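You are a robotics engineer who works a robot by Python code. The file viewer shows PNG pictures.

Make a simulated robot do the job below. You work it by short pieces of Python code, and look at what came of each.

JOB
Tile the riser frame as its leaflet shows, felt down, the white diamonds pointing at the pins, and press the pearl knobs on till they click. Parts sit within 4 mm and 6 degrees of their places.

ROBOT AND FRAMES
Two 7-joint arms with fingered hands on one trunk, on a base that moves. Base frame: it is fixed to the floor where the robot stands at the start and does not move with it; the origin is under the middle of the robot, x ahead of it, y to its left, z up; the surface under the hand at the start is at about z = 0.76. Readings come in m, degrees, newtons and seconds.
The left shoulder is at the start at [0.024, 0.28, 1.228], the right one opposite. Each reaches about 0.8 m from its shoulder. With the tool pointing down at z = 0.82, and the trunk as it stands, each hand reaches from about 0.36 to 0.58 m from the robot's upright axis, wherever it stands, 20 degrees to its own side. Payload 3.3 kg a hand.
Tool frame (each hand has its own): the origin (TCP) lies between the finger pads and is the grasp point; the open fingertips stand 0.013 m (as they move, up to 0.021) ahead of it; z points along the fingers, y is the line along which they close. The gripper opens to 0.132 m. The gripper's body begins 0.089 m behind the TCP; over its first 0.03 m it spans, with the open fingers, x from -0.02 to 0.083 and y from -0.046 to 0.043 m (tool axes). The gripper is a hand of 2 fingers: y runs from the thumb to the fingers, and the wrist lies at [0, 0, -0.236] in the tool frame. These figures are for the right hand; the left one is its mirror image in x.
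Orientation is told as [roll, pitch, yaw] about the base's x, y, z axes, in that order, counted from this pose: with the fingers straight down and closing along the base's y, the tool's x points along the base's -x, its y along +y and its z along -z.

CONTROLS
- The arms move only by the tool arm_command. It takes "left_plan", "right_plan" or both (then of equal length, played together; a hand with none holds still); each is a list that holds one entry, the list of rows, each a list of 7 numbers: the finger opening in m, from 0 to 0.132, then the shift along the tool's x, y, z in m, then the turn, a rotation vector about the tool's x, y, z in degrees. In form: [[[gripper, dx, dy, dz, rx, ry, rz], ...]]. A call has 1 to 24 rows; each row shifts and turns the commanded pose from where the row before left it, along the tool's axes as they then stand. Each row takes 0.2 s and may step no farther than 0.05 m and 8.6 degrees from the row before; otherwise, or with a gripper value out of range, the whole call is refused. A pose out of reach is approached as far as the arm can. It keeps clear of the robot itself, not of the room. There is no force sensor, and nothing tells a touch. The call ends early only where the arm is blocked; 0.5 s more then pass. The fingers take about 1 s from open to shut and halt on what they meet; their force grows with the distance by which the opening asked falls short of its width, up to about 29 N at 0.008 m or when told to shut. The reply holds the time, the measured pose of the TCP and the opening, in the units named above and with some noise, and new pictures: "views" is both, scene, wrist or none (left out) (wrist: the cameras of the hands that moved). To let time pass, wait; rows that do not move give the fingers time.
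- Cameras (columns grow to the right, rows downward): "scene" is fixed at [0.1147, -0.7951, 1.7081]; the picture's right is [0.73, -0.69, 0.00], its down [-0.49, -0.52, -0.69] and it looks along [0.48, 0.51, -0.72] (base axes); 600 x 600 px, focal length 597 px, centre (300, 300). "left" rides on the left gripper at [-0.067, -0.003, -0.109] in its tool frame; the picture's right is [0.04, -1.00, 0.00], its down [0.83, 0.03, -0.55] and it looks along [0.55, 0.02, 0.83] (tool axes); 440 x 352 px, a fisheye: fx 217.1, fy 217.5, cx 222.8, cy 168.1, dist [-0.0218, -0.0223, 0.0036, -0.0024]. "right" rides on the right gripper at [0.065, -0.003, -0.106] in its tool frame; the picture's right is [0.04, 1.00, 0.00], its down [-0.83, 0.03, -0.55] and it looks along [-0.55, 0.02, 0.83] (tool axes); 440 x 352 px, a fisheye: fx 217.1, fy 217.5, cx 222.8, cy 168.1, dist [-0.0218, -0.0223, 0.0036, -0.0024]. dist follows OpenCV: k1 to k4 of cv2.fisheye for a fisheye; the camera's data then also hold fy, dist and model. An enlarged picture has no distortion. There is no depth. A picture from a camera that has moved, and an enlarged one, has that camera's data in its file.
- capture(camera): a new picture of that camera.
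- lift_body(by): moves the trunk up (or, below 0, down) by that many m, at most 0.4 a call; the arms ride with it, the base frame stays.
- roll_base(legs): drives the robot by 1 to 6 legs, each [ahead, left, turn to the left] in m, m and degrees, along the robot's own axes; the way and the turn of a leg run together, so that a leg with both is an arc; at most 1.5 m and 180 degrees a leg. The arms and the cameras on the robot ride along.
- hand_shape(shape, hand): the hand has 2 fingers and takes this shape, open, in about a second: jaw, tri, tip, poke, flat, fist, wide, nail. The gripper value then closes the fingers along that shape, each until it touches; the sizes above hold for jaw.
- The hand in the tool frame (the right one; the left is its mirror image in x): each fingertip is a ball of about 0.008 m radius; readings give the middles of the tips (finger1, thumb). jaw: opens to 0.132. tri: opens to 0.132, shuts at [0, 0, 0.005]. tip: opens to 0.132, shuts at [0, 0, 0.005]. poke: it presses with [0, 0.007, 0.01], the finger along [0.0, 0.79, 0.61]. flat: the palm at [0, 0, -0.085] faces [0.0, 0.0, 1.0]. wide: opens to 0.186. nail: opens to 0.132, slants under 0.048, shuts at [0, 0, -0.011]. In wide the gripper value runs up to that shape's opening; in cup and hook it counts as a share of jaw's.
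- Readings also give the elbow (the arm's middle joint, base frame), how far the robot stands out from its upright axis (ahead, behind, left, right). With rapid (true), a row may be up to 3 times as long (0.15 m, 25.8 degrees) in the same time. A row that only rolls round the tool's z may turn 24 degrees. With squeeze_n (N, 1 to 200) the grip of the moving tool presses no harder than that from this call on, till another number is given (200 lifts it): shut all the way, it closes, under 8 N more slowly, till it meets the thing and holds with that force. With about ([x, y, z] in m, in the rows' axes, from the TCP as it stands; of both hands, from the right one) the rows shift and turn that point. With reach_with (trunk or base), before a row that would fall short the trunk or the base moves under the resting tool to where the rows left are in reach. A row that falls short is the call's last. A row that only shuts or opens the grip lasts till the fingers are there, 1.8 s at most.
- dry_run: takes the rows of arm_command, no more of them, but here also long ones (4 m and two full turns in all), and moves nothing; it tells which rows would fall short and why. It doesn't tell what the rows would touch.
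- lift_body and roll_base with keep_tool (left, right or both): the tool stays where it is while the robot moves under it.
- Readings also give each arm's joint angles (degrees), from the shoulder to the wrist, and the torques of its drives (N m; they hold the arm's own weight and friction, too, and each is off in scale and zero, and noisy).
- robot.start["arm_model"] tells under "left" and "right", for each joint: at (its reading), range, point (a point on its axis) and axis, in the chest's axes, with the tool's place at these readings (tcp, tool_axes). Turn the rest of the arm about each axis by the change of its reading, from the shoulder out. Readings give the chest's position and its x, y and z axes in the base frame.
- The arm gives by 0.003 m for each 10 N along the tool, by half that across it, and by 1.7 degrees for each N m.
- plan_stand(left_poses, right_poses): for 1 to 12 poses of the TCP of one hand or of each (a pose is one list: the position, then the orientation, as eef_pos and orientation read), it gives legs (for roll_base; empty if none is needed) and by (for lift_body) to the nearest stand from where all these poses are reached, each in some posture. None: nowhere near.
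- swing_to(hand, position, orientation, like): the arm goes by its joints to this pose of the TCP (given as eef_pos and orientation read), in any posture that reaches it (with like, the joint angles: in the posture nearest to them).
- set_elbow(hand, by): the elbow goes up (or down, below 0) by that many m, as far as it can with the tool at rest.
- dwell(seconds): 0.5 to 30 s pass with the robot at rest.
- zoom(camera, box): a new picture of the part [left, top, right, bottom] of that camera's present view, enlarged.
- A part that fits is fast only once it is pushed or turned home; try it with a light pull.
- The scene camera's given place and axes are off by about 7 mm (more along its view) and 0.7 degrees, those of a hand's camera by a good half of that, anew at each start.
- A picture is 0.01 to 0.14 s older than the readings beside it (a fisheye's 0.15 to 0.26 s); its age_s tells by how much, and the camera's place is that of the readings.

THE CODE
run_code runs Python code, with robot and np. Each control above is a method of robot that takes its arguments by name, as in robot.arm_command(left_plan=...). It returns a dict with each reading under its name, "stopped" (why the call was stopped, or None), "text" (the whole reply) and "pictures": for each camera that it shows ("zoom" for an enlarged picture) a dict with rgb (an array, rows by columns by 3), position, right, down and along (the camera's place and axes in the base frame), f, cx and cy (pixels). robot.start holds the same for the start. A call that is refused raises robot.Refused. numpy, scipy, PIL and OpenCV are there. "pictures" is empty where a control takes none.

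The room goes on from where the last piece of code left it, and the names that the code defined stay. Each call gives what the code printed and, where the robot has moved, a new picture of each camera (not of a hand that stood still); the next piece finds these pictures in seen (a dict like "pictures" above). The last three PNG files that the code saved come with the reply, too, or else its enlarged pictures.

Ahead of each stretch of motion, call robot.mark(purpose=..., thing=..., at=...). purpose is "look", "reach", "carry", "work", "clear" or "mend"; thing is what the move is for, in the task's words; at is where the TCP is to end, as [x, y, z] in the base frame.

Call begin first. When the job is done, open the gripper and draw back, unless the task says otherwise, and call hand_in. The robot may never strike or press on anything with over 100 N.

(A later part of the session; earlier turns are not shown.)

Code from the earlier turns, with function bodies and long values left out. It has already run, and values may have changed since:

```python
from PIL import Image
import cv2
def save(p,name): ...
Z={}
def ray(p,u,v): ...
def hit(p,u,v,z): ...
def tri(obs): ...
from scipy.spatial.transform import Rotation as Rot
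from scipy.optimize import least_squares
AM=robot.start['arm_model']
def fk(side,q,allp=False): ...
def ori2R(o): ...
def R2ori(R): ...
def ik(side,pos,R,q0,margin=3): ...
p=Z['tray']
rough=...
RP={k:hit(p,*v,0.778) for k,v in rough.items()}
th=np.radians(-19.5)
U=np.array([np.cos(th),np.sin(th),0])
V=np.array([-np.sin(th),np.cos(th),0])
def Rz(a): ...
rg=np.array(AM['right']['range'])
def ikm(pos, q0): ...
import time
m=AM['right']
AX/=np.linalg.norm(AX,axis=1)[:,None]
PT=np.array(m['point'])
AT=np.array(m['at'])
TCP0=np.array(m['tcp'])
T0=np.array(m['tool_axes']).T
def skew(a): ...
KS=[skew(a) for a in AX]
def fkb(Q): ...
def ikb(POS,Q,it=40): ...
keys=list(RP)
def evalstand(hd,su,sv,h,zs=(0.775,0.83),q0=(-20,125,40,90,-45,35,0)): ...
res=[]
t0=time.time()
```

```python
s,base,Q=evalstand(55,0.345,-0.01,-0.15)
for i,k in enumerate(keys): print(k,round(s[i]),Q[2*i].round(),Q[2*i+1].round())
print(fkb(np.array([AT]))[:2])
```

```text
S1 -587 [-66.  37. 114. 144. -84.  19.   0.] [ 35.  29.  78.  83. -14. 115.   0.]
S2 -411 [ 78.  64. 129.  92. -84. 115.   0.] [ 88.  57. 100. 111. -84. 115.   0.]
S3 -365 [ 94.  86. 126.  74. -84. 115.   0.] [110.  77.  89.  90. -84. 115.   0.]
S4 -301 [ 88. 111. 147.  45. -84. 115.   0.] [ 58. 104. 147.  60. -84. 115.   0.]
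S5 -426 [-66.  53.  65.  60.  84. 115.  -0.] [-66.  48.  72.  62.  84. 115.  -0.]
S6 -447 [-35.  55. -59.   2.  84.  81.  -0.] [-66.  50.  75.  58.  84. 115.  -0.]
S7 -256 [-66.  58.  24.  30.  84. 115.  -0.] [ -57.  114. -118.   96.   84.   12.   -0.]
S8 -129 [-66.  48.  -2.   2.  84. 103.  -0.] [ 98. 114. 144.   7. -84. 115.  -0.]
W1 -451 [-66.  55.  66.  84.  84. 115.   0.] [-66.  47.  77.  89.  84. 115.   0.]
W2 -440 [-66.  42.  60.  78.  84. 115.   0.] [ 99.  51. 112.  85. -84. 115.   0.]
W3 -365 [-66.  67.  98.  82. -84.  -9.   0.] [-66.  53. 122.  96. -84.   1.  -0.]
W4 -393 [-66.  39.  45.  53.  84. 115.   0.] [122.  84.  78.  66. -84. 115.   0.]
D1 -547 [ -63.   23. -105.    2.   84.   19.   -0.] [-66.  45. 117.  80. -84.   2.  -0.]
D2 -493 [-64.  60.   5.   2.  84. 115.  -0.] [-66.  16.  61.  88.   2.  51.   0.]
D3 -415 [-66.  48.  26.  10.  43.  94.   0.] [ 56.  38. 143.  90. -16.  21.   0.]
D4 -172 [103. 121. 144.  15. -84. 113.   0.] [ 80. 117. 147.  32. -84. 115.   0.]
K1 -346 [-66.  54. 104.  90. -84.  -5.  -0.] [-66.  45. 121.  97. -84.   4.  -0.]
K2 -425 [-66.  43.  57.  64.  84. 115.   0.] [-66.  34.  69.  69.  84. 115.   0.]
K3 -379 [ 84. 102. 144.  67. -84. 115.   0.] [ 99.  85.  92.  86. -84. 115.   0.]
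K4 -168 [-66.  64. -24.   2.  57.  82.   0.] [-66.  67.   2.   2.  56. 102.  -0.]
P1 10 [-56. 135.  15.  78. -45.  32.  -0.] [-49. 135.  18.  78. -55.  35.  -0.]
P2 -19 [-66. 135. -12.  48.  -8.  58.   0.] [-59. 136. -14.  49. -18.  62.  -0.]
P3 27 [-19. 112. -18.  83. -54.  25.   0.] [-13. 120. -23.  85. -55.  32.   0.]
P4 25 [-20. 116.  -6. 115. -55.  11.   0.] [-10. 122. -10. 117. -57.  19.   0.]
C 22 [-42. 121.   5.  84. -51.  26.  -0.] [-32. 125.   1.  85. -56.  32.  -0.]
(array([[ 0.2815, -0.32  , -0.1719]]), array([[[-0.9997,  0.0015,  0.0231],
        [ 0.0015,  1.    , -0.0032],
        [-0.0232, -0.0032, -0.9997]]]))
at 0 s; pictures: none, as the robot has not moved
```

```python
def ikb(POS,Q,it=45,nc=25):
    Q=Q.copy();lo=rg[:,0];hi=rg[:,1]
    p0=fkb(Q)[0]
    for k in range(it):
        p,R,ax,pt=fkb(Q);z=R[:,:,2]
        tgt=p0+(POS-p0)*min(1,(k+1)/nc)
        e=np.c_[tgt-p,0.3*(np.array([0,0,-1.])-z)]
        J=np.concatenate([np.cross(ax,p[:,None]-pt),0.3*np.cross(ax,z[:,None])],2).transpose(0,2,1)
        a=np.exp(-(Q-lo)/7);b=np.exp(-(hi-Q)/7);w=2e-3 if k<it-8 else 5e-4
        H=J.transpose(0,2,1)@J+np.eye(7)*(4e-4+w*8*(a+b))[:,None,:]
        g=np.einsum('nij,ni->nj',J,e)+w*(a-b)*(0.5 if k<it-8 else 0)
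        dq=np.linalg.solve(H,g[...,None])[...,0]
        dq*=np.minimum(1,0.2/(np.abs(dq).max(1,keepdims=True)+1e-9))
        Q=np.clip(Q+np.degrees(dq),lo,hi)
    p,R,ax,pt=fkb(Q)
    err=np.linalg.norm(np.c_[POS-p,0.3*(np.array([0,0,-1.])-R[:,:,2])],axis=1)
    mg=np.minimum(Q-lo,hi-Q)[:,:6]; mg[:,3]=np.minimum(Q[:,3]-20,hi[3]-Q[:,3])
    return Q,err,mg.min(1),pt
def evalstand(hd,su,sv,h,zs=(0.775,0.82),q0=(-19,116,-10,90,-54,25,0)):
    Rb=Rz(hd); base=su*U+sv*V-Rb@np.array([0.023,-0.28,0]); chest=base+Rb@np.array([0.007,-0.002,0])+np.array([0,0,1.2285+h])
    POS=np.array([Rb.T@(np.r_[RP[k][:2],z]-chest) for k in keys for z in zs])
    Q,e,mg,pt=ikb(POS,np.tile(np.array(q0,float),(len(POS),1)))
    s=np.where(e<1.5e-3,mg,-e*1000).reshape(len(keys),-1).min(1)
    return s,base,Q
s,base,Q=evalstand(55,0.345,-0.01,-0.15)
for i,k in enumerate(keys): print(k,round(s[i]),Q[2*i].round(),Q[2*i+1].round())
res=[];t0=time.time()
for hd in [20,30,40,50,60,70]:
  for su in [0.29,0.32,0.35,0.38]:
    for sv in [-0.08,-0.04,0,0.04]:
      S=np.array([evalstand(hd,su,sv,h)[0] for h in [0.02,-0.04,-0.1,-0.15,-0.2]])
      near=[keys.index(k) for k in ['S1','S2','S3','S4','P4','C']]
      rest=[i for i,k in enumerate(keys) if k not in ['S1','S2','S3','S4']]
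      res.append((round(min(S[:,near].min(1).max(),S[:,rest].min(1).max())),hd,su,sv,S[:,near].min(1).round(),S[:,rest].min(1).round(),round(S.min(1).max()),round(S.max(0).min())))
res.sort(key=lambda r:-r[0])
for r in res[:20]: print(r)
print(time.time()-t0)
```

```text
S1 -94 [ 11. 135. -69. 144. -27. -11.  -0.] [ 31. 142. -62. 144. -46.   5.  -0.]
S2 -63 [  -7.  136. -110.  144.   20.  -10.   -0.] [ 76. 147. -76. 144. -82.  13.  -0.]
S3 3 [ -11.  127. -125.  136.   37.    2.    0.] [  -0.  144. -125.  138.   20.   11.    0.]
S4 4 [  32.  141. -143.  112.    6.   20.    0.] [  20.  142. -143.  113.   17.   26.    0.]
S5 13 [ 40. 130. -84. 115. -46.  13.   0.] [ 46. 134. -76. 116. -59.  18.   0.]
S6 6 [ 33. 135. -97. 112. -29.  18.   0.] [ 52. 141. -86. 112. -59.  19.   0.]
S7 6 [  19.  132. -115.  103.   -0.   26.    0.] [  24.  141. -108.  105.  -15.   31.    0.]
S8 8 [  54.  138. -132.   75.  -26.   40.    0.] [  42.  139. -132.   78.  -14.   46.    0.]
W1 7 [ 38. 126. -72. 135. -52.   2.  -0.] [ 43. 131. -63. 137. -61.  11.  -0.]
W2 2 [ 42. 140. -91. 139. -41.   0.   0.] [ 60. 145. -78. 141. -68.  10.   0.]
W3 24 [ 18. 118. -68.  91. -43.  26.   0.] [ 21. 123. -63.  91. -50.  30.   0.]
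W4 14 [   7.  128. -133.  116.   27.   16.    0.] [  -2.  133. -133.  117.   34.   22.    0.]
D1 17 [ 34. 125. -94.  88. -36.  30.   0.] [ 37. 130. -87.  88. -49.  32.   0.]
D2 12 [  41.  130. -119.   81.  -23.   37.    0.] [  42.  135. -109.   81.  -36.   40.    0.]
D3 5 [  71.  120. -142.   35.  -42.   58.    0.] [  60.  122. -134.   38.  -44.   62.    0.]
D4 1 [  46.  145. -143.   93.   -9.   32.    0.] [  37.  146. -143.   94.    0.   37.    0.]
K1 19 [ 29. 123. -82.  96. -41.  24.   0.] [ 33. 128. -75.  96. -52.  27.   0.]
K2 -7 [  11.  137. -103.  126.   -2.   10.    0.] [ 63. 147. -85. 126. -69.  13.   0.]
K3 5 [  15.  135. -142.  130.   22.    6.    0.] [   3.  138. -142.  132.   30.   14.    0.]
K4 17 [  59.  114. -130.   41.  -40.   55.    0.] [  48.  117. -120.   43.  -42.   59.    0.]
P1 10 [-56. 135.  16.  78. -45.  32.  -0.] [-51. 134.  20.  77. -56.  34.  -0.]
P2 -14 [-66. 135. -13.  48.  -7.  57.   0.] [-60. 136. -14.  49. -14.  61.  -0.]
P3 27 [-21. 115. -21.  85. -49.  27.  -0.] [-14. 120. -24.  86. -52.  32.  -0.]
P4 26 [-20. 117.  -8. 115. -53.  11.  -0.] [-11. 121. -10. 116. -56.  18.  -0.]
C 23 [-42. 122.   4.  85. -50.  27.  -0.] [-34. 124.   1.  85. -55.  31.  -0.]
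(-23, 50, 0.35, 0, array([-135.,  -23.,  -88., -103., -103.]), array([-240., -157.,  -73.,   -3., -140.]), -88, 4)
(-32, 40, 0.35, 0.04, array([-129.,  -12.,  -74.,  -90.,  -89.]), array([-227., -142.,  -70.,  -32., -106.]), -74, -8)
(-35, 60, 0.35, -0.04, array([-144.,  -28.,  -97., -101., -161.]), array([-255., -175.,  -97.,  -35., -158.]), -97, -4)
(-38, 30, 0.35, 0.04, array([-143.,  -38.,  -74.,  -92.,  -92.]), array([-234., -151.,  -69.,  -17.,  -52.]), -74, -17)
(-44, 40, 0.35, 0, array([-151.,  -44.,  -88., -106., -106.]), array([-251., -172.,  -92.,  -25.,  -94.]), -92, -12)
(-45, 60, 0.35, 0, array([-111.,  -25.,  -89.,  -99., -137.]), array([-225., -138.,  -47.,  -45., -174.]), -89, -25)
(-49, 30, 0.32, 0.04, array([-164.,  -63.,  -18.,  -38.,  -38.]), array([-265., -188., -112.,  -55.,  -49.]), -49, -49)
(-54, 60, 0.32, 0, array([-137.,   -9.,  -28.,  -52., -119.]), array([-255., -176., -100.,  -54., -159.]), -54, -31)
(-56, 40, 0.32, 0.04, array([-151.,  -40.,  -18.,  -37.,  -37.]), array([-259., -181., -103.,  -56.,  -74.]), -56, -30)
(-57, 40, 0.29, 0.04, array([-177.,  -75.,    4.,    0.,   -9.]), array([-291., -220., -152., -101.,  -57.]), -57, -57)
(-57, 50, 0.35, 0.04, array([-108.,  -11.,  -75.,  -85., -118.]), array([-214., -124.,  -87.,  -57., -150.]), -85, -33)
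(-58, 50, 0.35, -0.04, array([-162.,  -56.,  -98., -103., -118.]), array([-267., -192., -117.,  -58., -119.]), -103, -4)
(-59, 20, 0.38, 0.04, array([-147.,  -59., -134., -149., -148.]), array([-218., -140.,  -71.,  -32.,  -31.]), -134, -22)
(-59, 30, 0.38, 0.04, array([-127.,  -59., -136., -145., -144.]), array([-205., -118.,  -32.,   -8.,  -84.]), -118, 2)
(-59, 40, 0.38, 0.04, array([-112.,  -59., -137., -141., -136.]), array([-198., -105.,  -42.,   -8., -134.]), -105, 4)
(-59, 50, 0.38, 0.04, array([ -90.,  -59., -140., -145., -146.]), array([-184., -102.,  -54.,  -40., -171.]), -102, 0)
(-63, 70, 0.32, -0.04, array([-146.,  -45.,  -38.,  -58., -133.]), array([-262., -186., -115.,  -63., -174.]), -63, -56)
(-64, 40, 0.32, 0, array([-173.,  -73.,  -28.,  -48.,  -49.]), array([-281., -209., -139.,  -84.,  -64.]), -64, -33)
(-65, 50, 0.32, 0, array([-158.,  -48.,  -28.,  -55.,  -70.]), array([-271., -195., -122.,  -65., -117.]), -65, -15)
(-67, 30, 0.35, 0, array([-162.,  -67.,  -87., -107., -108.]), array([-253., -176., -103.,  -56.,  -61.]), -103, -56)
36.27794027328491
at 0 s; pictures: none, as the robot has not moved
```

```python
rng=np.random.default_rng(0)
N=400000
Q=rng.uniform(rg[:,0],rg[:,1],(N,7));Q[:,6]=0
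# solve q5,q6 for tool down by Newton
Q[:,4]=rng.uniform(-60,60,N);Q[:,5]=rng.uniform(-30,80,N)
for it in range(8):
    p,R,ax,pt=fkb(Q);z=R[:,:,2];e=np.array([0,0,-1.])-z
    J=np.cross(ax[:,4:6],z[:,None])
    H=J@J.transpose(0,2,1)+1e-3*np.eye(2)
    dq=np.linalg.solve(H,(J@e[...,None]))[...,0]
    Q[:,4:6]+=np.degrees(np.clip(dq,-.7,.7))
p,R,ax,pt=fkb(Q);ok=(R[:,2,2]<-0.9999)
mg=np.minimum(Q-rg[:,0],rg[:,1]-Q)[:,:6].min(1)
ok&=mg>0
Qs,ps,mgs,els=Q[ok],p[ok],mg[ok],pt[ok,3]
print(ok.sum())
rows=[]
for br in [0,1]:
    ims=[]
    for h in [-0.05,-0.12,-0.19]:
        zc=0.79-(1.2285+h)
        sel=(abs(ps[:,2]-zc)<0.025)&((Qs[:,1]>90)==br)&(els[:,2]>-0.08)
        im=np.zeros((400,400,3),np.uint8)
        o=np.argsort(mgs[sel])
        for P,g in zip(ps[sel][o],mgs[sel][o]):
            c=(int(max(0,255-g*10)),int(min(255,g*10)),60)
            cv2.circle(im,(int(130-(P[1]+0.278)*-330*-1*1.0) if False else int(180-(P[1]+0.278)*330),int(200-(P[0]-0.016)*330)),4,c,-1)
        for r_ in [0.2,0.3,0.4,0.5]: cv2.circle(im,(180,200),int(r_*330),(255,255,255),1)
        cv2.putText(im,f'br{br} h{h}',(5,15),0,0.5,(255,255,255))
        ims.append(im)
    rows.append(np.hstack(ims))
Image.fromarray(np.vstack(rows)).save('map.png')
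```

```text
176553
at 0 s; pictures: map.png
```

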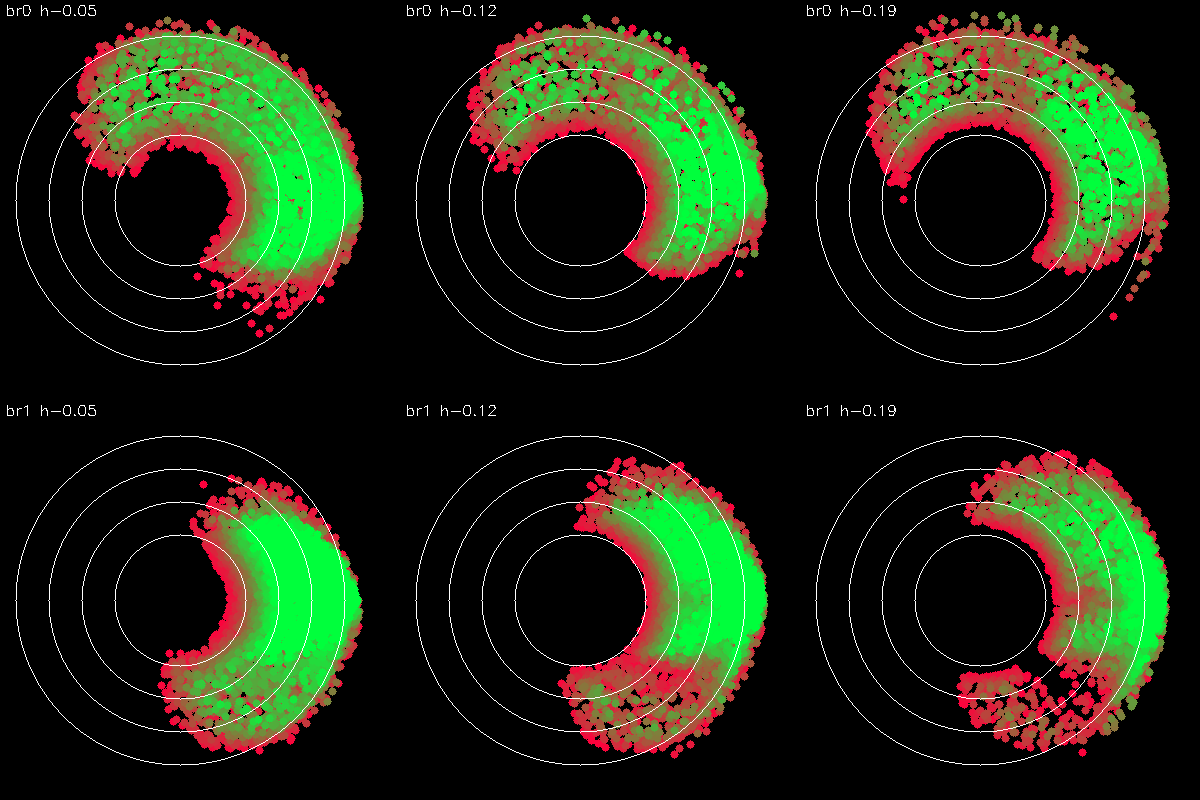

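```python
def rows_from(p,R,way):
    rows=[]
    for (g,P,Rw) in way:
        rows.append([float(g)]+[float(x) for x in R.T@(np.array(P)-p)]+[float(x) for x in Rot.from_matrix(R.T@Rw).as_rotvec(degrees=True)])
        p=np.array(P);R=Rw
    return rows
st=robot.start
def emu(side,hdt,su,sv,h,names,yawrel=0,verbose=True):
    hd=hdt-19.5;Rb=Rz(hd);sg=1 if side=='left' else -1
    base=su*U+sv*V-Rb@np.array([0.023,0.28*sg,0])
    p=np.array(st[side+'_eef_pos']);R=ori2R(st[side+'_orientation'])
    way=[];lab=[]
    way.append((0.05,[0.33,0.45*sg,1.03],ori2R([0,0,yawrel/2])));lab.append('via')
    for k in names:
        P=Rb.T@(np.r_[RP[k][:2],0.775-h]-base)
        Rw=ori2R([0,0,yawrel])
        way.append((0.05,P+[0,0,0.05],Rw));lab.append(k+'^')
        way.append((0.05,P,Rw));lab.append(k)
        way.append((0.05,P+[0,0,0.05],Rw));lab.append(k+'^^')
    r=robot.dry_run(**{side+'_plan':[rows_from(p,R,way)]})
    return r,lab,base
r,lab,base=emu('left',-78,0.34,-0.01,-0.14,['W3','C','D3','P2','D4','P1'],60)
print(r.keys());print(r['text'],lab,base)
r,lab,base=emu('right',62,0.34,-0.01,-0.14,['W3','C','D3','P2','D4','P1'],-60)
print(r['text'],lab,base)
```

```text
Traceback (most recent call last):
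  File "code16", line 23, in <module>
    r,lab,base=emu('left',-78,0.34,-0.01,-0.14,['W3','C','D3','P2','D4','P1'],60)
               ~~~^^^^^^^^^^^^^^^^^^^^^^^^^^^^^^^^^^^^^^^^^^^^^^^^^^^^^^^^^^^^^^^
  File "code16", line 21, in emu
    r=robot.dry_run(**{side+'_plan':[rows_from(p,R,way)]})
Refused: row 17 goes too far
at 0 s; pictures: scene
```

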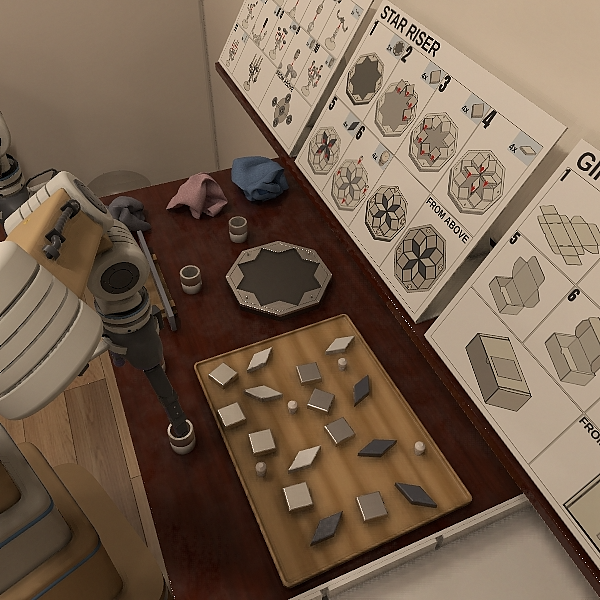

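```python
for args in [('left',-78,0.34,-0.01,-0.14,['W3','C','D3','P2'],60),('left',-78,0.34,-0.01,-0.14,['D4','P1','K4'],60),('left',-78,0.34,-0.01,-0.14,['W1','C','W2','P3','K3'],60),
 ('right',62,0.34,-0.01,-0.14,['W3','C','D3','P2'],-60),('right',62,0.34,-0.01,-0.14,['D4','P1','K4'],-60),('right',62,0.34,-0.01,-0.14,['W1','C','W2','P3','K3'],-60)]:
    try:
        r,lab,base=emu(*args); print(args,'\n',r['text'],list(enumerate(lab,1)),'\n')
    except robot.Refused as e: print(args,e)
print(r.keys())
```

```text
('left', -78, 0.34, -0.01, -0.14, ['W3', 'C', 'D3', 'P2'], 60) 
 left hand would fall short: row 2, 3, 4, 5, 6, 7, 8, 9, 10, 11, 12, 13 (row 2: joint 3, 5 at its end (1 is at the shoulder); short by 0.282 m and 27.0 degrees; another posture of the arm reaches the last pose; with reach_with the robot looks for a place from which the rows are in reach)
left fingertips at the last pose, as now bent (base frame): [[-0.185, 0.834, 0.961], [-0.056, 0.759, 0.961]] [(1, 'via'), (2, 'W3^'), (3, 'W3'), (4, 'W3^^'), (5, 'C^'), (6, 'C'), (7, 'C^^'), (8, 'D3^'), (9, 'D3'), (10, 'D3^^'), (11, 'P2^'), (12, 'P2'), (13, 'P2^^')] 

('left', -78, 0.34, -0.01, -0.14, ['D4', 'P1', 'K4'], 60) 
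 left hand would fall short: row 5, 6, 7, 8, 9, 10 (row 5: joint 3, 5 at its end (1 is at the shoulder); short by 0.521 m and 0.0 degrees; another posture of the arm reaches the last pose; with reach_with the robot looks for a place from which the rows are in reach)
left fingertips at the last pose, as now bent (base frame): [[0.336, 0.689, 0.962], [0.465, 0.615, 0.962]] [(1, 'via'), (2, 'D4^'), (3, 'D4'), (4, 'D4^^'), (5, 'P1^'), (6, 'P1'), (7, 'P1^^'), (8, 'K4^'), (9, 'K4'), (10, 'K4^^')] 

('left', -78, 0.34, -0.01, -0.14, ['W1', 'C', 'W2', 'P3', 'K3'], 60) 
 left hand would fall short: row 2, 3, 4, 5, 6, 7, 8, 9, 10, 11, 12, 13, 14 (row 2: joint 3, 5 at its end (1 is at the shoulder); short by 0.245 m and 26.0 degrees; another posture of the arm reaches the last pose; with reach_with the robot looks for a place from which the rows are in reach)
left fingertips at the last pose, as now bent (base frame): [[0.207, 0.444, 0.961], [0.337, 0.37, 0.961]] [(1, 'via'), (2, 'W1^'), (3, 'W1'), (4, 'W1^^'), (5, 'C^'), (6, 'C'), (7, 'C^^'), (8, 'W2^'), (9, 'W2'), (10, 'W2^^'), (11, 'P3^'), (12, 'P3'), (13, 'P3^^'), (14, 'K3^'), (15, 'K3'), (16, 'K3^^')] 

('right', 62, 0.34, -0.01, -0.14, ['W3', 'C', 'D3', 'P2'], -60) 
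 right hand would fall short: row 12 (row 12: joint 1, 2 at its end (1 is at the shoulder); short by 0.025 m and 0.0 degrees; another posture of the arm reaches the last pose; with reach_with the robot looks for a place from which the rows are in reach)
right fingertips at the last pose, as now bent (base frame): [[0.525, -0.547, 0.961], [0.397, -0.621, 0.961]] [(1, 'via'), (2, 'W3^'), (3, 'W3'), (4, 'W3^^'), (5, 'C^'), (6, 'C'), (7, 'C^^'), (8, 'D3^'), (9, 'D3'), (10, 'D3^^'), (11, 'P2^'), (12, 'P2'), (13, 'P2^^')] 

('right', 62, 0.34, -0.01, -0.14, ['D4', 'P1', 'K4'], -60) 
 right hand would fall short: row 2, 3, 4, 5 (row 2: joint 2, 5 at its end (1 is at the shoulder); short by 0.151 m and 9.0 degrees; another posture of the arm reaches the last pose; with reach_with the robot looks for a place from which the rows are in reach)
right fingertips at the last pose, as now bent (base frame): [[0.032, -0.77, 0.961], [-0.096, -0.844, 0.961]] [(1, 'via'), (2, 'D4^'), (3, 'D4'), (4, 'D4^^'), (5, 'P1^'), (6, 'P1'), (7, 'P1^^'), (8, 'K4^'), (9, 'K4'), (10, 'K4^^')] 

('right', 62, 0.34, -0.01, -0.14, ['W1', 'C', 'W2', 'P3', 'K3'], -60) 
 right hand would fall short: row 14, 15, 16 (row 14: joint 2, 5 at its end (1 is at the shoulder); short by 0.078 m and 0.0 degrees; another posture of the arm reaches the last pose; with reach_with the robot looks for a place from which the rows are in reach)
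right fingertips at the last pose, as now bent (base frame): [[-0.026, -0.5, 0.961], [-0.154, -0.574, 0.961]] [(1, 'via'), (2, 'W1^'), (3, 'W1'), (4, 'W1^^'), (5, 'C^'), (6, 'C'), (7, 'C^^'), (8, 'W2^'), (9, 'W2'), (10, 'W2^^'), (11, 'P3^'), (12, 'P3'), (13, 'P3^^'), (14, 'K3^'), (15, 'K3'), (16, 'K3^^')] 

dict_keys(['stopped', 'text', 'right hand would fall short', 'right fingertips at the last pose, as now bent (base frame)', 'pictures'])
at 0 s; pictures: scene
```

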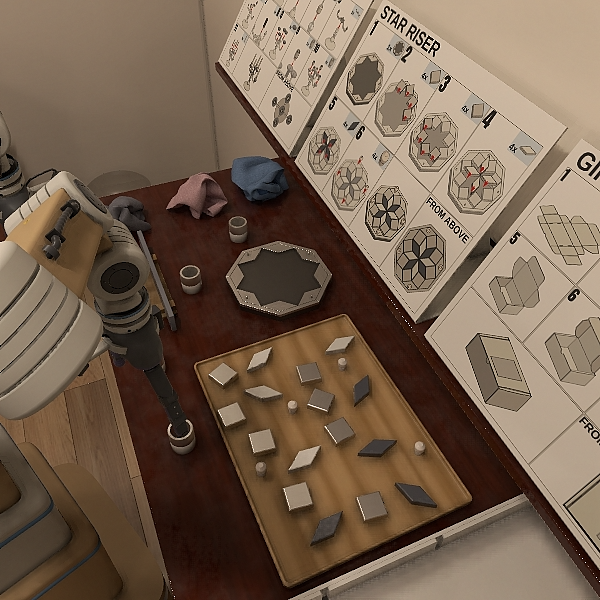

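```python
import re
C0=RP['C']
a_pin=np.degrees(np.arctan2(*(RP['P2']-C0)[[1,0]]));print(a_pin)
for i in range(8):
    a=np.radians(a_pin+22.5+45*i);RP['Q%d'%i]=C0+0.072*np.array([np.cos(a),np.sin(a),0])
def test(hdt,su,sv,h,names):
    out={}
    hd=hdt-19.5;Rb=Rz(hd);base=su*U+sv*V-Rb@np.array([0.023,-0.28,0])
    p=np.array(st['right_eef_pos']);R=ori2R(st['right_orientation'])
    for k in names:
        f=lambda k,z: Rb.T@(np.r_[RP[k][:2],z-h]-base)
        Rw=ori2R([0,0,-70])
        way=[(0.05,[0.2,-0.55,1.0],ori2R([0,0,-50])),(0.05,f('P4',0.84),Rw),(0.05,f(k,0.82),Rw),(0.05,f(k,0.772),Rw),(0.05,f(k,0.82),Rw),(0.05,f('P4',0.84),Rw)]
        r=robot.dry_run(right_plan=[rows_from(p,R,way)])
        t=r['text']
        m_=re.search(r'fall short: row ([\d, ]+) \(.*short by ([\d.]+) m',t)
        out[k]=None if not m_ else (m_.group(1).replace(' ',''),float(m_.group(2)))
    return out
t0=time.time()
allk=[k for k in RP if k!='C']
o=test(88,0.345,-0.02,-0.05,allk);print({k:v for k,v in o.items() if v},time.time()-t0)
```

```text
2.9596202340769806
{'S1': ('3,5', 0.033), 'S2': ('3,5,6', 0.08), 'S4': ('3,4,5,6', 0.057), 'D3': ('3,4,5', 0.008), 'D4': ('3,4,5,6', 0.101), 'K3': ('3,4,5', 0.03), 'K4': ('4', 0.046), 'P2': ('3,4,5,6', 0.013), 'Q7': ('4', 0.019)} 7.849728345870972
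at 0 s; pictures: scene
```

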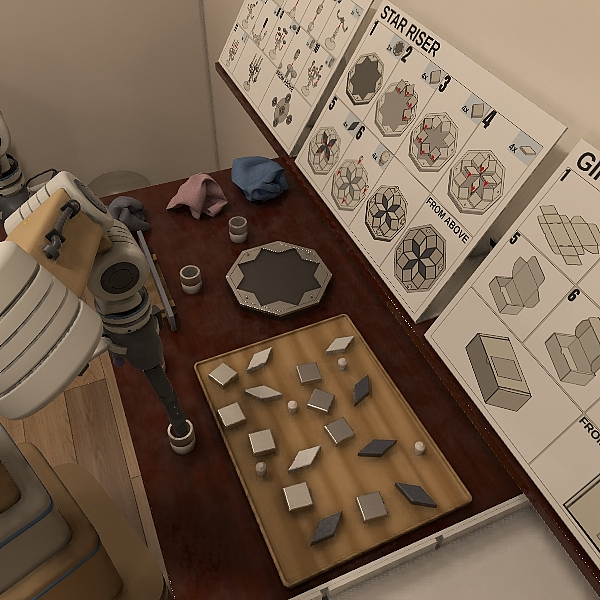

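```python
crit=['S1','S2','S4','S8','W2','D3','D4','K3','K4','P1','P2','Q0','Q7']
G={}
t0=time.time()
for cfg in [(75,0.33,0.0,-0.02),(75,0.33,0.0,-0.08),(65,0.33,0.0,-0.06),(65,0.35,0.0,-0.12),(75,0.33,-0.08,-0.08),(65,0.33,-0.08,-0.1),(75,0.28,0.0,-0.02),(75,0.28,-0.08,-0.04),(60,0.29,0.02,-0.04),(80,0.35,0.06,-0.12),(55,0.35,0.0,-0.12),(65,0.38,0.0,-0.1)]:
    o=test(*cfg,crit);G[cfg]=o;print(cfg,{k:v for k,v in o.items() if v})
print(time.time()-t0)
```

```text
(75, 0.33, 0.0, -0.02) {'D3': ('3,4,5', 0.049), 'K4': ('3,4,5', 0.041), 'P2': ('3,4,5', 0.047)}
(75, 0.33, 0.0, -0.08) {'S1': ('3,5', 0.037), 'S2': ('3,5,6', 0.073), 'D3': ('3,4,5', 0.022), 'K4': ('3,4,5', 0.008), 'P2': ('3,4,5', 0.019), 'Q0': ('4', 0.032), 'Q7': ('4', 0.018)}
(65, 0.33, 0.0, -0.06) {'S1': ('3,5', 0.025), 'S8': ('6', 0.058), 'D3': ('3,4,5,6', 0.022), 'D4': ('6', 0.057), 'K4': ('3,4,5', 0.004), 'P1': ('4', 0.025), 'P2': ('3,4,5', 0.039), 'Q0': ('3,4,5', 0.016), 'Q7': ('3,4,5', 0.005)}
(65, 0.35, 0.0, -0.12) {'S1': ('3,4,5,6', 0.089), 'S2': ('3,4,5,6', 0.157), 'P2': ('4', 0.022)}
(75, 0.33, -0.08, -0.08) {'S1': ('3,5', 0.015), 'S2': ('3,4,5,6', 0.08), 'P1': ('3,4,5', 0.013), 'P2': ('3,4,5,6', 0.062), 'Q0': ('3,4,5', 0.04), 'Q7': ('3,4,5', 0.027)}
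(65, 0.33, -0.08, -0.1) {'S1': ('3,5', 0.027), 'S2': ('3,4,5,6', 0.094), 'P1': ('3,4,5', 0.036), 'P2': ('3,4,5,6', 0.064), 'Q0': ('3,4,5', 0.048), 'Q7': ('3,4,5', 0.022)}
(75, 0.28, 0.0, -0.02) {'S8': ('3,4,5', 0.015), 'D3': ('3,4,5,6', 0.103), 'K4': ('3,4,5,6', 0.094), 'P2': ('3,4,5,6', 0.097), 'Q0': ('3,4,5', 0.033), 'Q7': ('3,4,5,6', 0.031)}
(75, 0.28, -0.08, -0.04) {'D3': ('3,4,5', 0.023), 'K4': ('3,4,5', 0.022), 'P1': ('3,4,5,6', 0.071), 'P2': ('3,4,5,6', 0.128), 'Q0': ('3,4,5,6', 0.101), 'Q7': ('3,4,5,6', 0.094)}
(60, 0.29, 0.02, -0.04) {'S8': ('3,4,5', 0.008), 'D3': ('3,4,5,6', 0.074), 'K4': ('3,4,5', 0.05), 'P1': ('3,4,5', 0.017), 'P2': ('3,4,5,6', 0.082), 'Q0': ('3,4,5,6', 0.057), 'Q7': ('3,4,5,6', 0.05)}
(80, 0.35, 0.06, -0.12) {'S1': ('3,4,5,6', 0.101), 'S2': ('3,6', 0.146), 'S4': ('3,4,5,6', 0.284), 'D3': ('3,4,5', 0.053), 'D4': ('3,4,5,6', 0.34), 'K3': ('3,4,5,6', 0.23), 'K4': ('3,4,5', 0.029)}
(55, 0.35, 0.0, -0.12) {'S1': ('3,4,5,6', 0.089), 'S2': ('3,4,5,6', 0.157), 'P1': ('4', 0.007), 'P2': ('3,4,5', 0.012), 'Q0': ('4', 0.025)}
(65, 0.38, 0.0, -0.1) {'S1': ('3,4,5,6', 0.12), 'S2': ('3,4,5,6', 0.199), 'W2': ('3,5,6', 0.109), 'K3': ('3,4,5,6', 0.291), 'P2': ('4', 0.008)}
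45.75762629508972
at 0 s; pictures: scene
```

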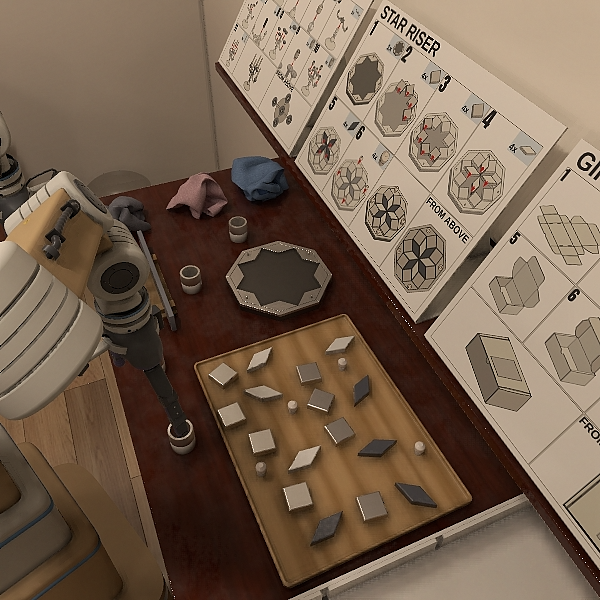

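```python
def zoom(cam,cx,cy,w):
    r=robot.zoom(camera=cam,box=[cx-w/2,cy-w/2,cx+w/2,cy+w/2]);return r['pictures']['zoom']
def crop(p,u,v,w,s,name=None):
    M=np.array([[s,0,-(u-w/2)*s],[0,s,-(v-w/2)*s]],float)
    im=cv2.warpAffine(p['rgb'],M,(int(w*s),int(w*s)),flags=cv2.INTER_CUBIC)
    if name: Image.fromarray(im).save(name)
    return im
a=zoom('scene',250,400,100);b=zoom('scene',310,375,100);c=zoom('scene',280,280,120)
print(a['f'],b['f'])
Image.fromarray(np.hstack([crop(a,140,125,220,3.5),crop(a,380,250,260,3.5*220/260)])).save('a.png')
Image.fromarray(np.hstack([crop(b,195,490,120,6),crop(b,495,235,120,6)])).save('b.png')
c=zoom('scene',265,280,100);Image.fromarray(np.hstack([crop(c,200,200,220,3.5),crop(c,190,430,220,3.5)])).save('c.png')
```

```text
3580.8 3580.8
at 0 s; pictures: a.png, b.png, c.png
```

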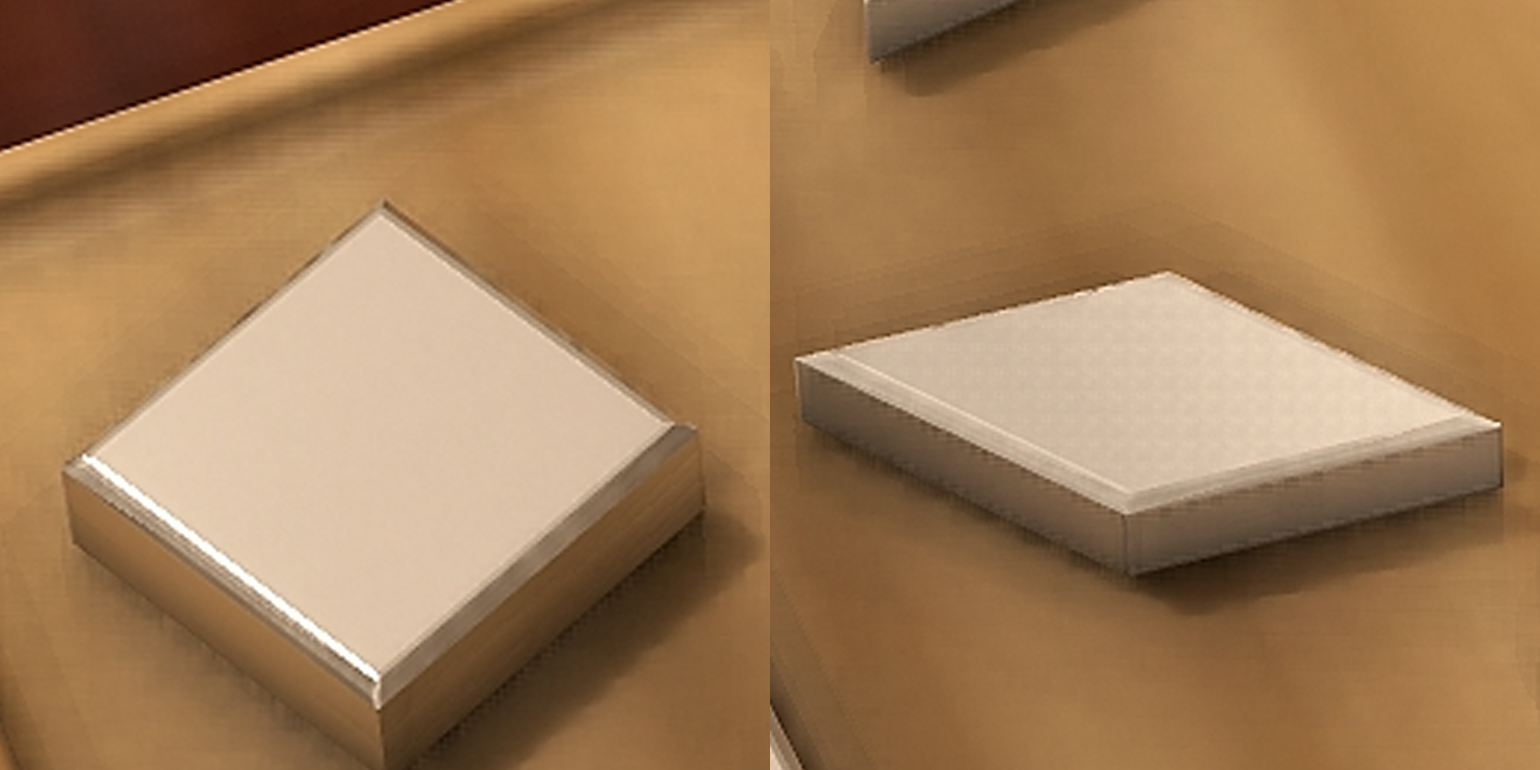

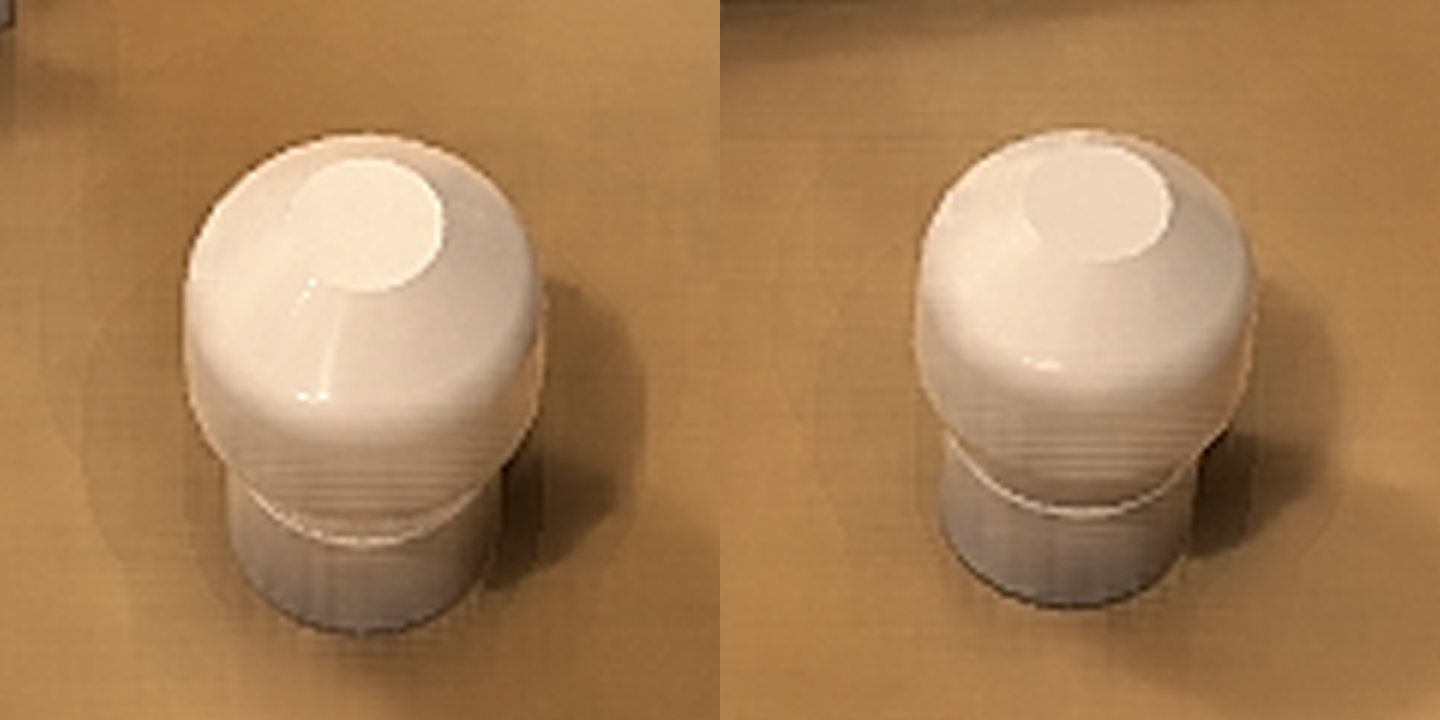

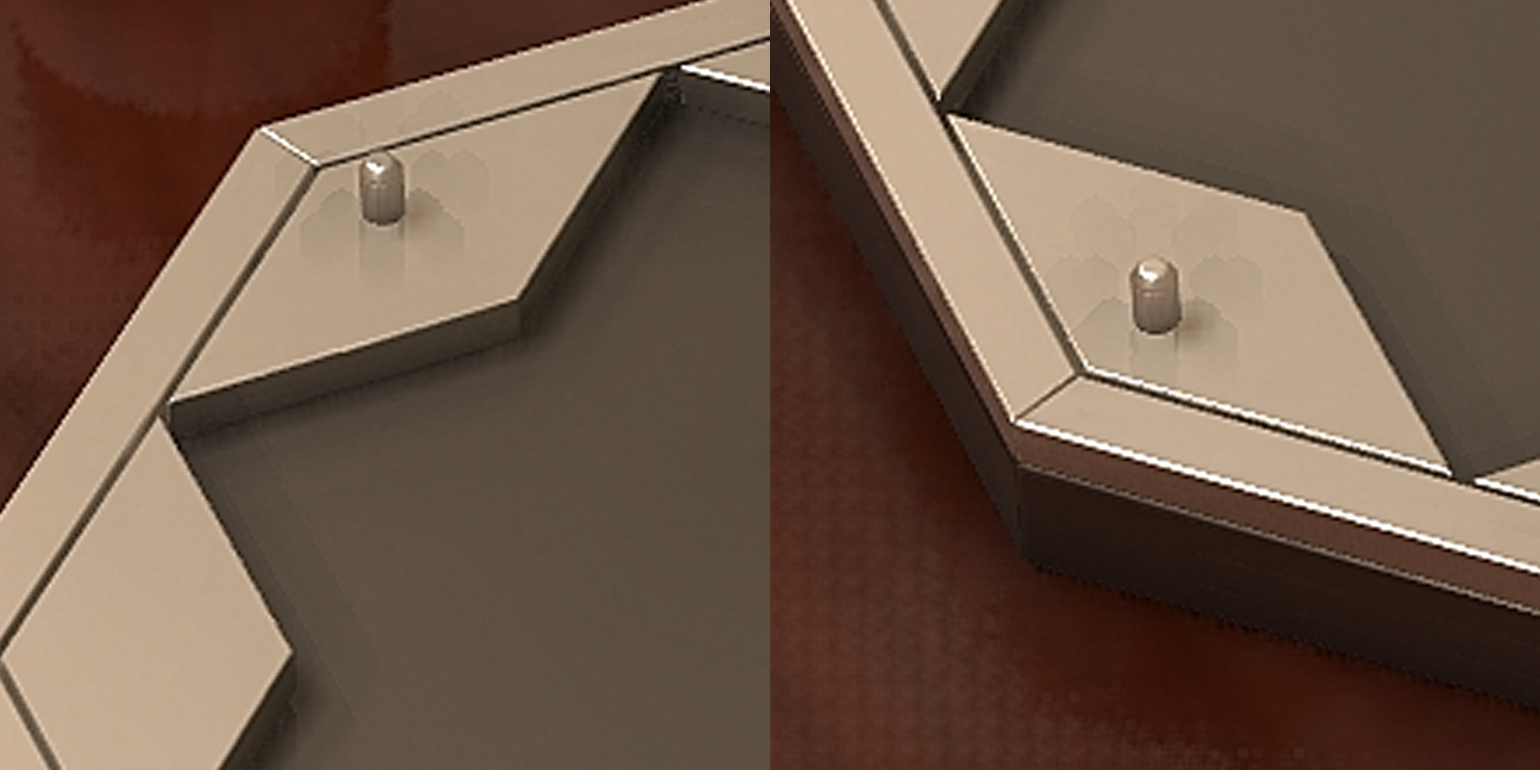

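```python
L=[]
for i in range(12):
    r=robot.zoom(camera='right',box=[150,130,230,210]); p=r['pictures']['zoom']
    L.append(np.r_[p['position'],p['along'],p['right']])
print(r.keys());print(np.std(L,0),np.mean(L,0))
r=robot.capture(camera='right');print(r.keys(),r['text'])
def proj(p,X):
    d=np.asarray(X)-p['position'];z=d@p['along']
    return np.stack([p['cx']+p['f']*(d@p['right'])/z,p['cy']+p['f']*(d@p['down'])/z],-1)
def fproj(p,X):
    d=np.atleast_2d(X)-p['position'];x=d@p['right'];y=d@p['down'];z=d@p['along']
    rr=np.hypot(x,y);t=np.arctan2(rr,z);k=p['dist'];td=t*(1+k[0]*t**2+k[1]*t**4+k[2]*t**6+k[3]*t**8)
    return np.stack([p['cx']+p['f']*td*x/rr,p['cy']+p['fy']*td*y/rr],-1)
pr=r['pictures']['right']
uv=fproj(pr,RP['S3'])[0];print(uv)
a=zoom('right',uv[0],uv[1],74);print(a['f'],a['rgb'].shape,proj(a,RP['S3']));save(a,'a.png')
```

```text
dict_keys(['stopped', 'text', '5.22 times; it has an f, cx and cy of its own', 'pictures'])
[0. 0. 0. 0. 0. 0. 0. 0. 0.] [ 0.2235 -0.3276  1.153   0.5522  0.0216 -0.8334 -0.0385  0.9992  0.0004]
dict_keys(['stopped', 'text', 'taken', 'pictures']) taken
[209.464  157.4027]
1250.2 (440, 440, 3) [223.3335 223.2758]
at 0 s; pictures: a.png
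```

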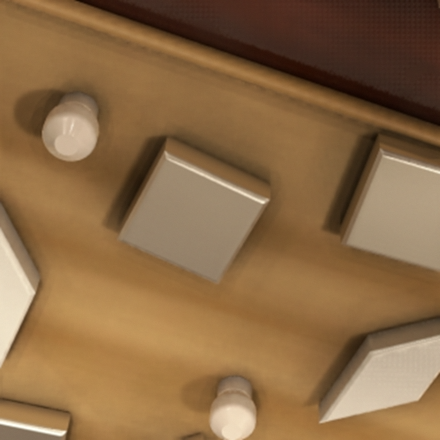

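```python
from scipy.ndimage import gaussian_filter, map_coordinates
from scipy.optimize import minimize
DIM=dict(S=dict(s=0.0403,hs=0.0112,H=0.013,b=0.0018),D=dict(s=0.0395,hs=0.0112,H=0.013,b=0.0018))
def ring(kind,s,inset=0):
    if kind=='S':
        h=s/2-inset;return np.array([[h,h],[-h,h],[-h,-h],[h,-h]])
    w=s*np.sin(np.pi/4)-2*inset;s2=w/np.sin(np.pi/4);L=s2*np.cos(np.pi/8);W=s2*np.sin(np.pi/8)
    return np.array([[L,0],[0,W],[-L,0],[0,-W]])
def kind(k): return 'S' if k[0]=='S' else 'D'
def tile_edges(kd,dim=None):
    # local frame: origin at the middle of the top face, z up
    d=dim or DIM[kd];o=ring(kd,d['s']);i_=ring(kd,d['s'],d['b']);zs=d['hs']-d['H']
    T=np.c_[i_,np.zeros(4)];M=np.c_[o,np.full(4,zs)];B=np.c_[o,np.full(4,-d['H'])]
    E=[];N=[]
    ns=[]
    for j in range(4):
        e=o[(j+1)%4]-o[j];n=np.array([e[1],-e[0],0]);ns.append(n/np.linalg.norm(n))
    for j in range(4):
        k=(j+1)%4;n=ns[j];nb=n*(-zs)+np.array([0,0,d['b']]);nb=nb/np.linalg.norm(nb)
        E+=[[T[j],T[k]],[M[j],M[k]],[B[j],B[k]],[M[j],B[j]]]
        N+=[[np.array([0,0,1.]),nb],[nb,n],[n,n],[n,ns[j-1]]]
    return np.array(E),np.array(N)
def grads(p,sig):
    key='g%.1f'%sig
    if key not in p:
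        im=p['rgb'].astype(np.float32)
        im=np.sqrt(im+8)*12
        p[key]=np.concatenate([gaussian_filter(im,(sig,sig,0),order=(0,1,0)),gaussian_filter(im,(sig,sig,0),order=(1,0,0))],2)*sig
    return p[key]
def samp(G,uv):
    sh=uv.shape[:-1];uv=uv.reshape(-1,2)-0.5;h,w=G.shape[:2]
    ok=(uv[:,0]>1)&(uv[:,1]>1)&(uv[:,0]<w-2)&(uv[:,1]<h-2)
    uv=np.where(ok[:,None],uv,1.0);x0=uv[:,0].astype(int);y0=uv[:,1].astype(int);fx=(uv[:,0]-x0)[:,None];fy=(uv[:,1]-y0)[:,None]
    v=G[y0,x0]*(1-fx)*(1-fy)+G[y0,x0+1]*fx*(1-fy)+G[y0+1,x0]*(1-fx)*fy+G[y0+1,x0+1]*fx*fy
    return (v*ok[:,None]).reshape(sh+(G.shape[2],)),ok.reshape(sh)
def visible(p,E,N,thr=0.08):
    v=p['position']-E.mean(1);v/=np.linalg.norm(v,axis=1)[:,None]
    return np.einsum('eij,ej->ei',N,v).max(1)>thr
TS=np.linspace(0.06,0.94,24)
def score(p,E,sig,shift=None):
    uv=proj(p,E)
    if shift is not None: uv=uv+shift
    d=uv[:,1]-uv[:,0];L=np.linalg.norm(d,axis=1);n=np.c_[-d[:,1],d[:,0]]/L[:,None]
    pts=uv[:,:1]+TS[None,:,None]*d[:,None]
    g,ok=samp(grads(p,sig),pts)
    gn=g[...,:3]*n[:,None,:1]+g[...,3:]*n[:,None,1:]
    gm=np.linalg.norm(gn.reshape(len(E),3,-1,3).mean(2),axis=2)
    return (np.sqrt(gm+0.3).mean(1)*L).sum()/L.sum()
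def place(E,N,pos,R): return E@R.T+pos,N@R.T
def draw(p,Es,s=1,col=(0,255,0),im=None):
    if im is None: im=cv2.resize(p['rgb'],None,fx=s,fy=s,interpolation=cv2.INTER_CUBIC)
    for e in Es:
        uv=(proj(p,e)*s-0.5)*16
        if np.abs(uv).max()<1e6: cv2.line(im,tuple(int(x) for x in uv[0]),tuple(int(x) for x in uv[1]),col,1,cv2.LINE_AA,4)
    return im
def fit_tile(p,kd,pos,yaw=None,rng_mm=4,dim=None):
    E0,N0=tile_edges(kd,dim);pos=np.array(pos,float)
    def ed(x,vis=None):
        E,N=place(E0,N0,pos+[x[0]/1000,x[1]/1000,0],Rz(x[2]))
        return E[visible(p,E,N) if vis is None else vis]
    mmpx=np.dot(pos-p['position'],p['along'])/p['f']*1000
    sg=max(1.5,round(0.8/mmpx*2)/2)
    yaws=np.arange(0,90 if kd=='S' else 180,4.) if yaw is None else yaw+np.array([-3,0,3.])
    g=np.arange(-rng_mm,rng_mm+.1,1.0);best=[]
    for yw in yaws:
        E=ed([0,0,yw])
        for dx in g:
            for dy in g: best.append((score(p,E+[dx/1000,dy/1000,0],sg),dx,dy,yw))
    best.sort(reverse=True);out=[]
    for b in best[:5]:
        x=np.array(b[1:]);E,N=place(E0,N0,pos+[x[0]/1000,x[1]/1000,0],Rz(x[2]));vis=visible(p,E,N)
        for s_ in [max(1.0,sg/2),1.0][:2 if sg>2 else 1]:
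            r=minimize(lambda x:-score(p,ed(x,vis),s_),x,method='Nelder-Mead',options=dict(initial_simplex=x+np.r_[np.zeros((1,3)),np.diag([.6,.6,1.5])],xatol=.02,fatol=1e-4));x=r.x
        out.append((r.fun,x))
    f,x=min(out,key=lambda t:t[0])
    return pos+[x[0]/1000,x[1]/1000,0],x[2],-f,ed(x)
sc0=robot.start['pictures']['scene']
tiles=[k for k in rough]
SC={};TP={};ims=[];t0=time.time()
for k in tiles:
    uv=proj(sc0,RP[k]);SC[k]=zoom('scene',round(uv[0]),round(uv[1]),100)
    pos,yw,f,E=fit_tile(SC[k],kind(k),RP[k],rng_mm=2)
    TP[k]=(pos,yw);u=proj(SC[k],pos)
    im=draw(SC[k],E,1.5);ims.append(im[int(u[1]*1.5)-170:int(u[1]*1.5)+190,int(u[0]*1.5)-180:int(u[0]*1.5)+180])
    print(k,pos,round(yw,1),round(f,2))
Image.fromarray(np.vstack([np.hstack(ims[i*4:i*4+4]) for i in range(4)])).save('a.png');print(time.time()-t0)
```

```text
S1 [ 0.4882 -0.1837  0.778 ] 6.0 2.97
S2 [ 0.4427 -0.2669  0.778 ] 72.7 3.23
S3 [ 0.4471 -0.3472  0.778 ] 62.6 3.39
S4 [ 0.423  -0.4653  0.778 ] 63.0 3.18
S5 [ 0.6135 -0.2957  0.778 ] 61.2 3.04
S6 [ 0.5841 -0.3569  0.778 ] 24.8 3.4
S7 [ 0.5622 -0.4259  0.778 ] 76.2 2.61
S8 [ 0.4987 -0.5597  0.778 ] 62.3 2.76
W1 [ 0.5645 -0.2023  0.778 ] 8.4 3.11
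W2 [ 0.516 -0.267  0.778] 131.3 3.05
W3 [ 0.708  -0.2856  0.778 ] 171.8 3.16
W4 [ 0.4778 -0.4215  0.778 ] -1.3 2.81
D1 [ 0.6582 -0.3914  0.778 ] 22.5 2.46
D2 [ 0.5859 -0.4934  0.778 ] 156.8 2.25
D3 [ 0.5669 -0.5965  0.778 ] 105.3 2.47
D4 [ 0.4214 -0.5346  0.778 ] 2.7 2.49
38.19117045402527
at 0 s; pictures: a.png
```

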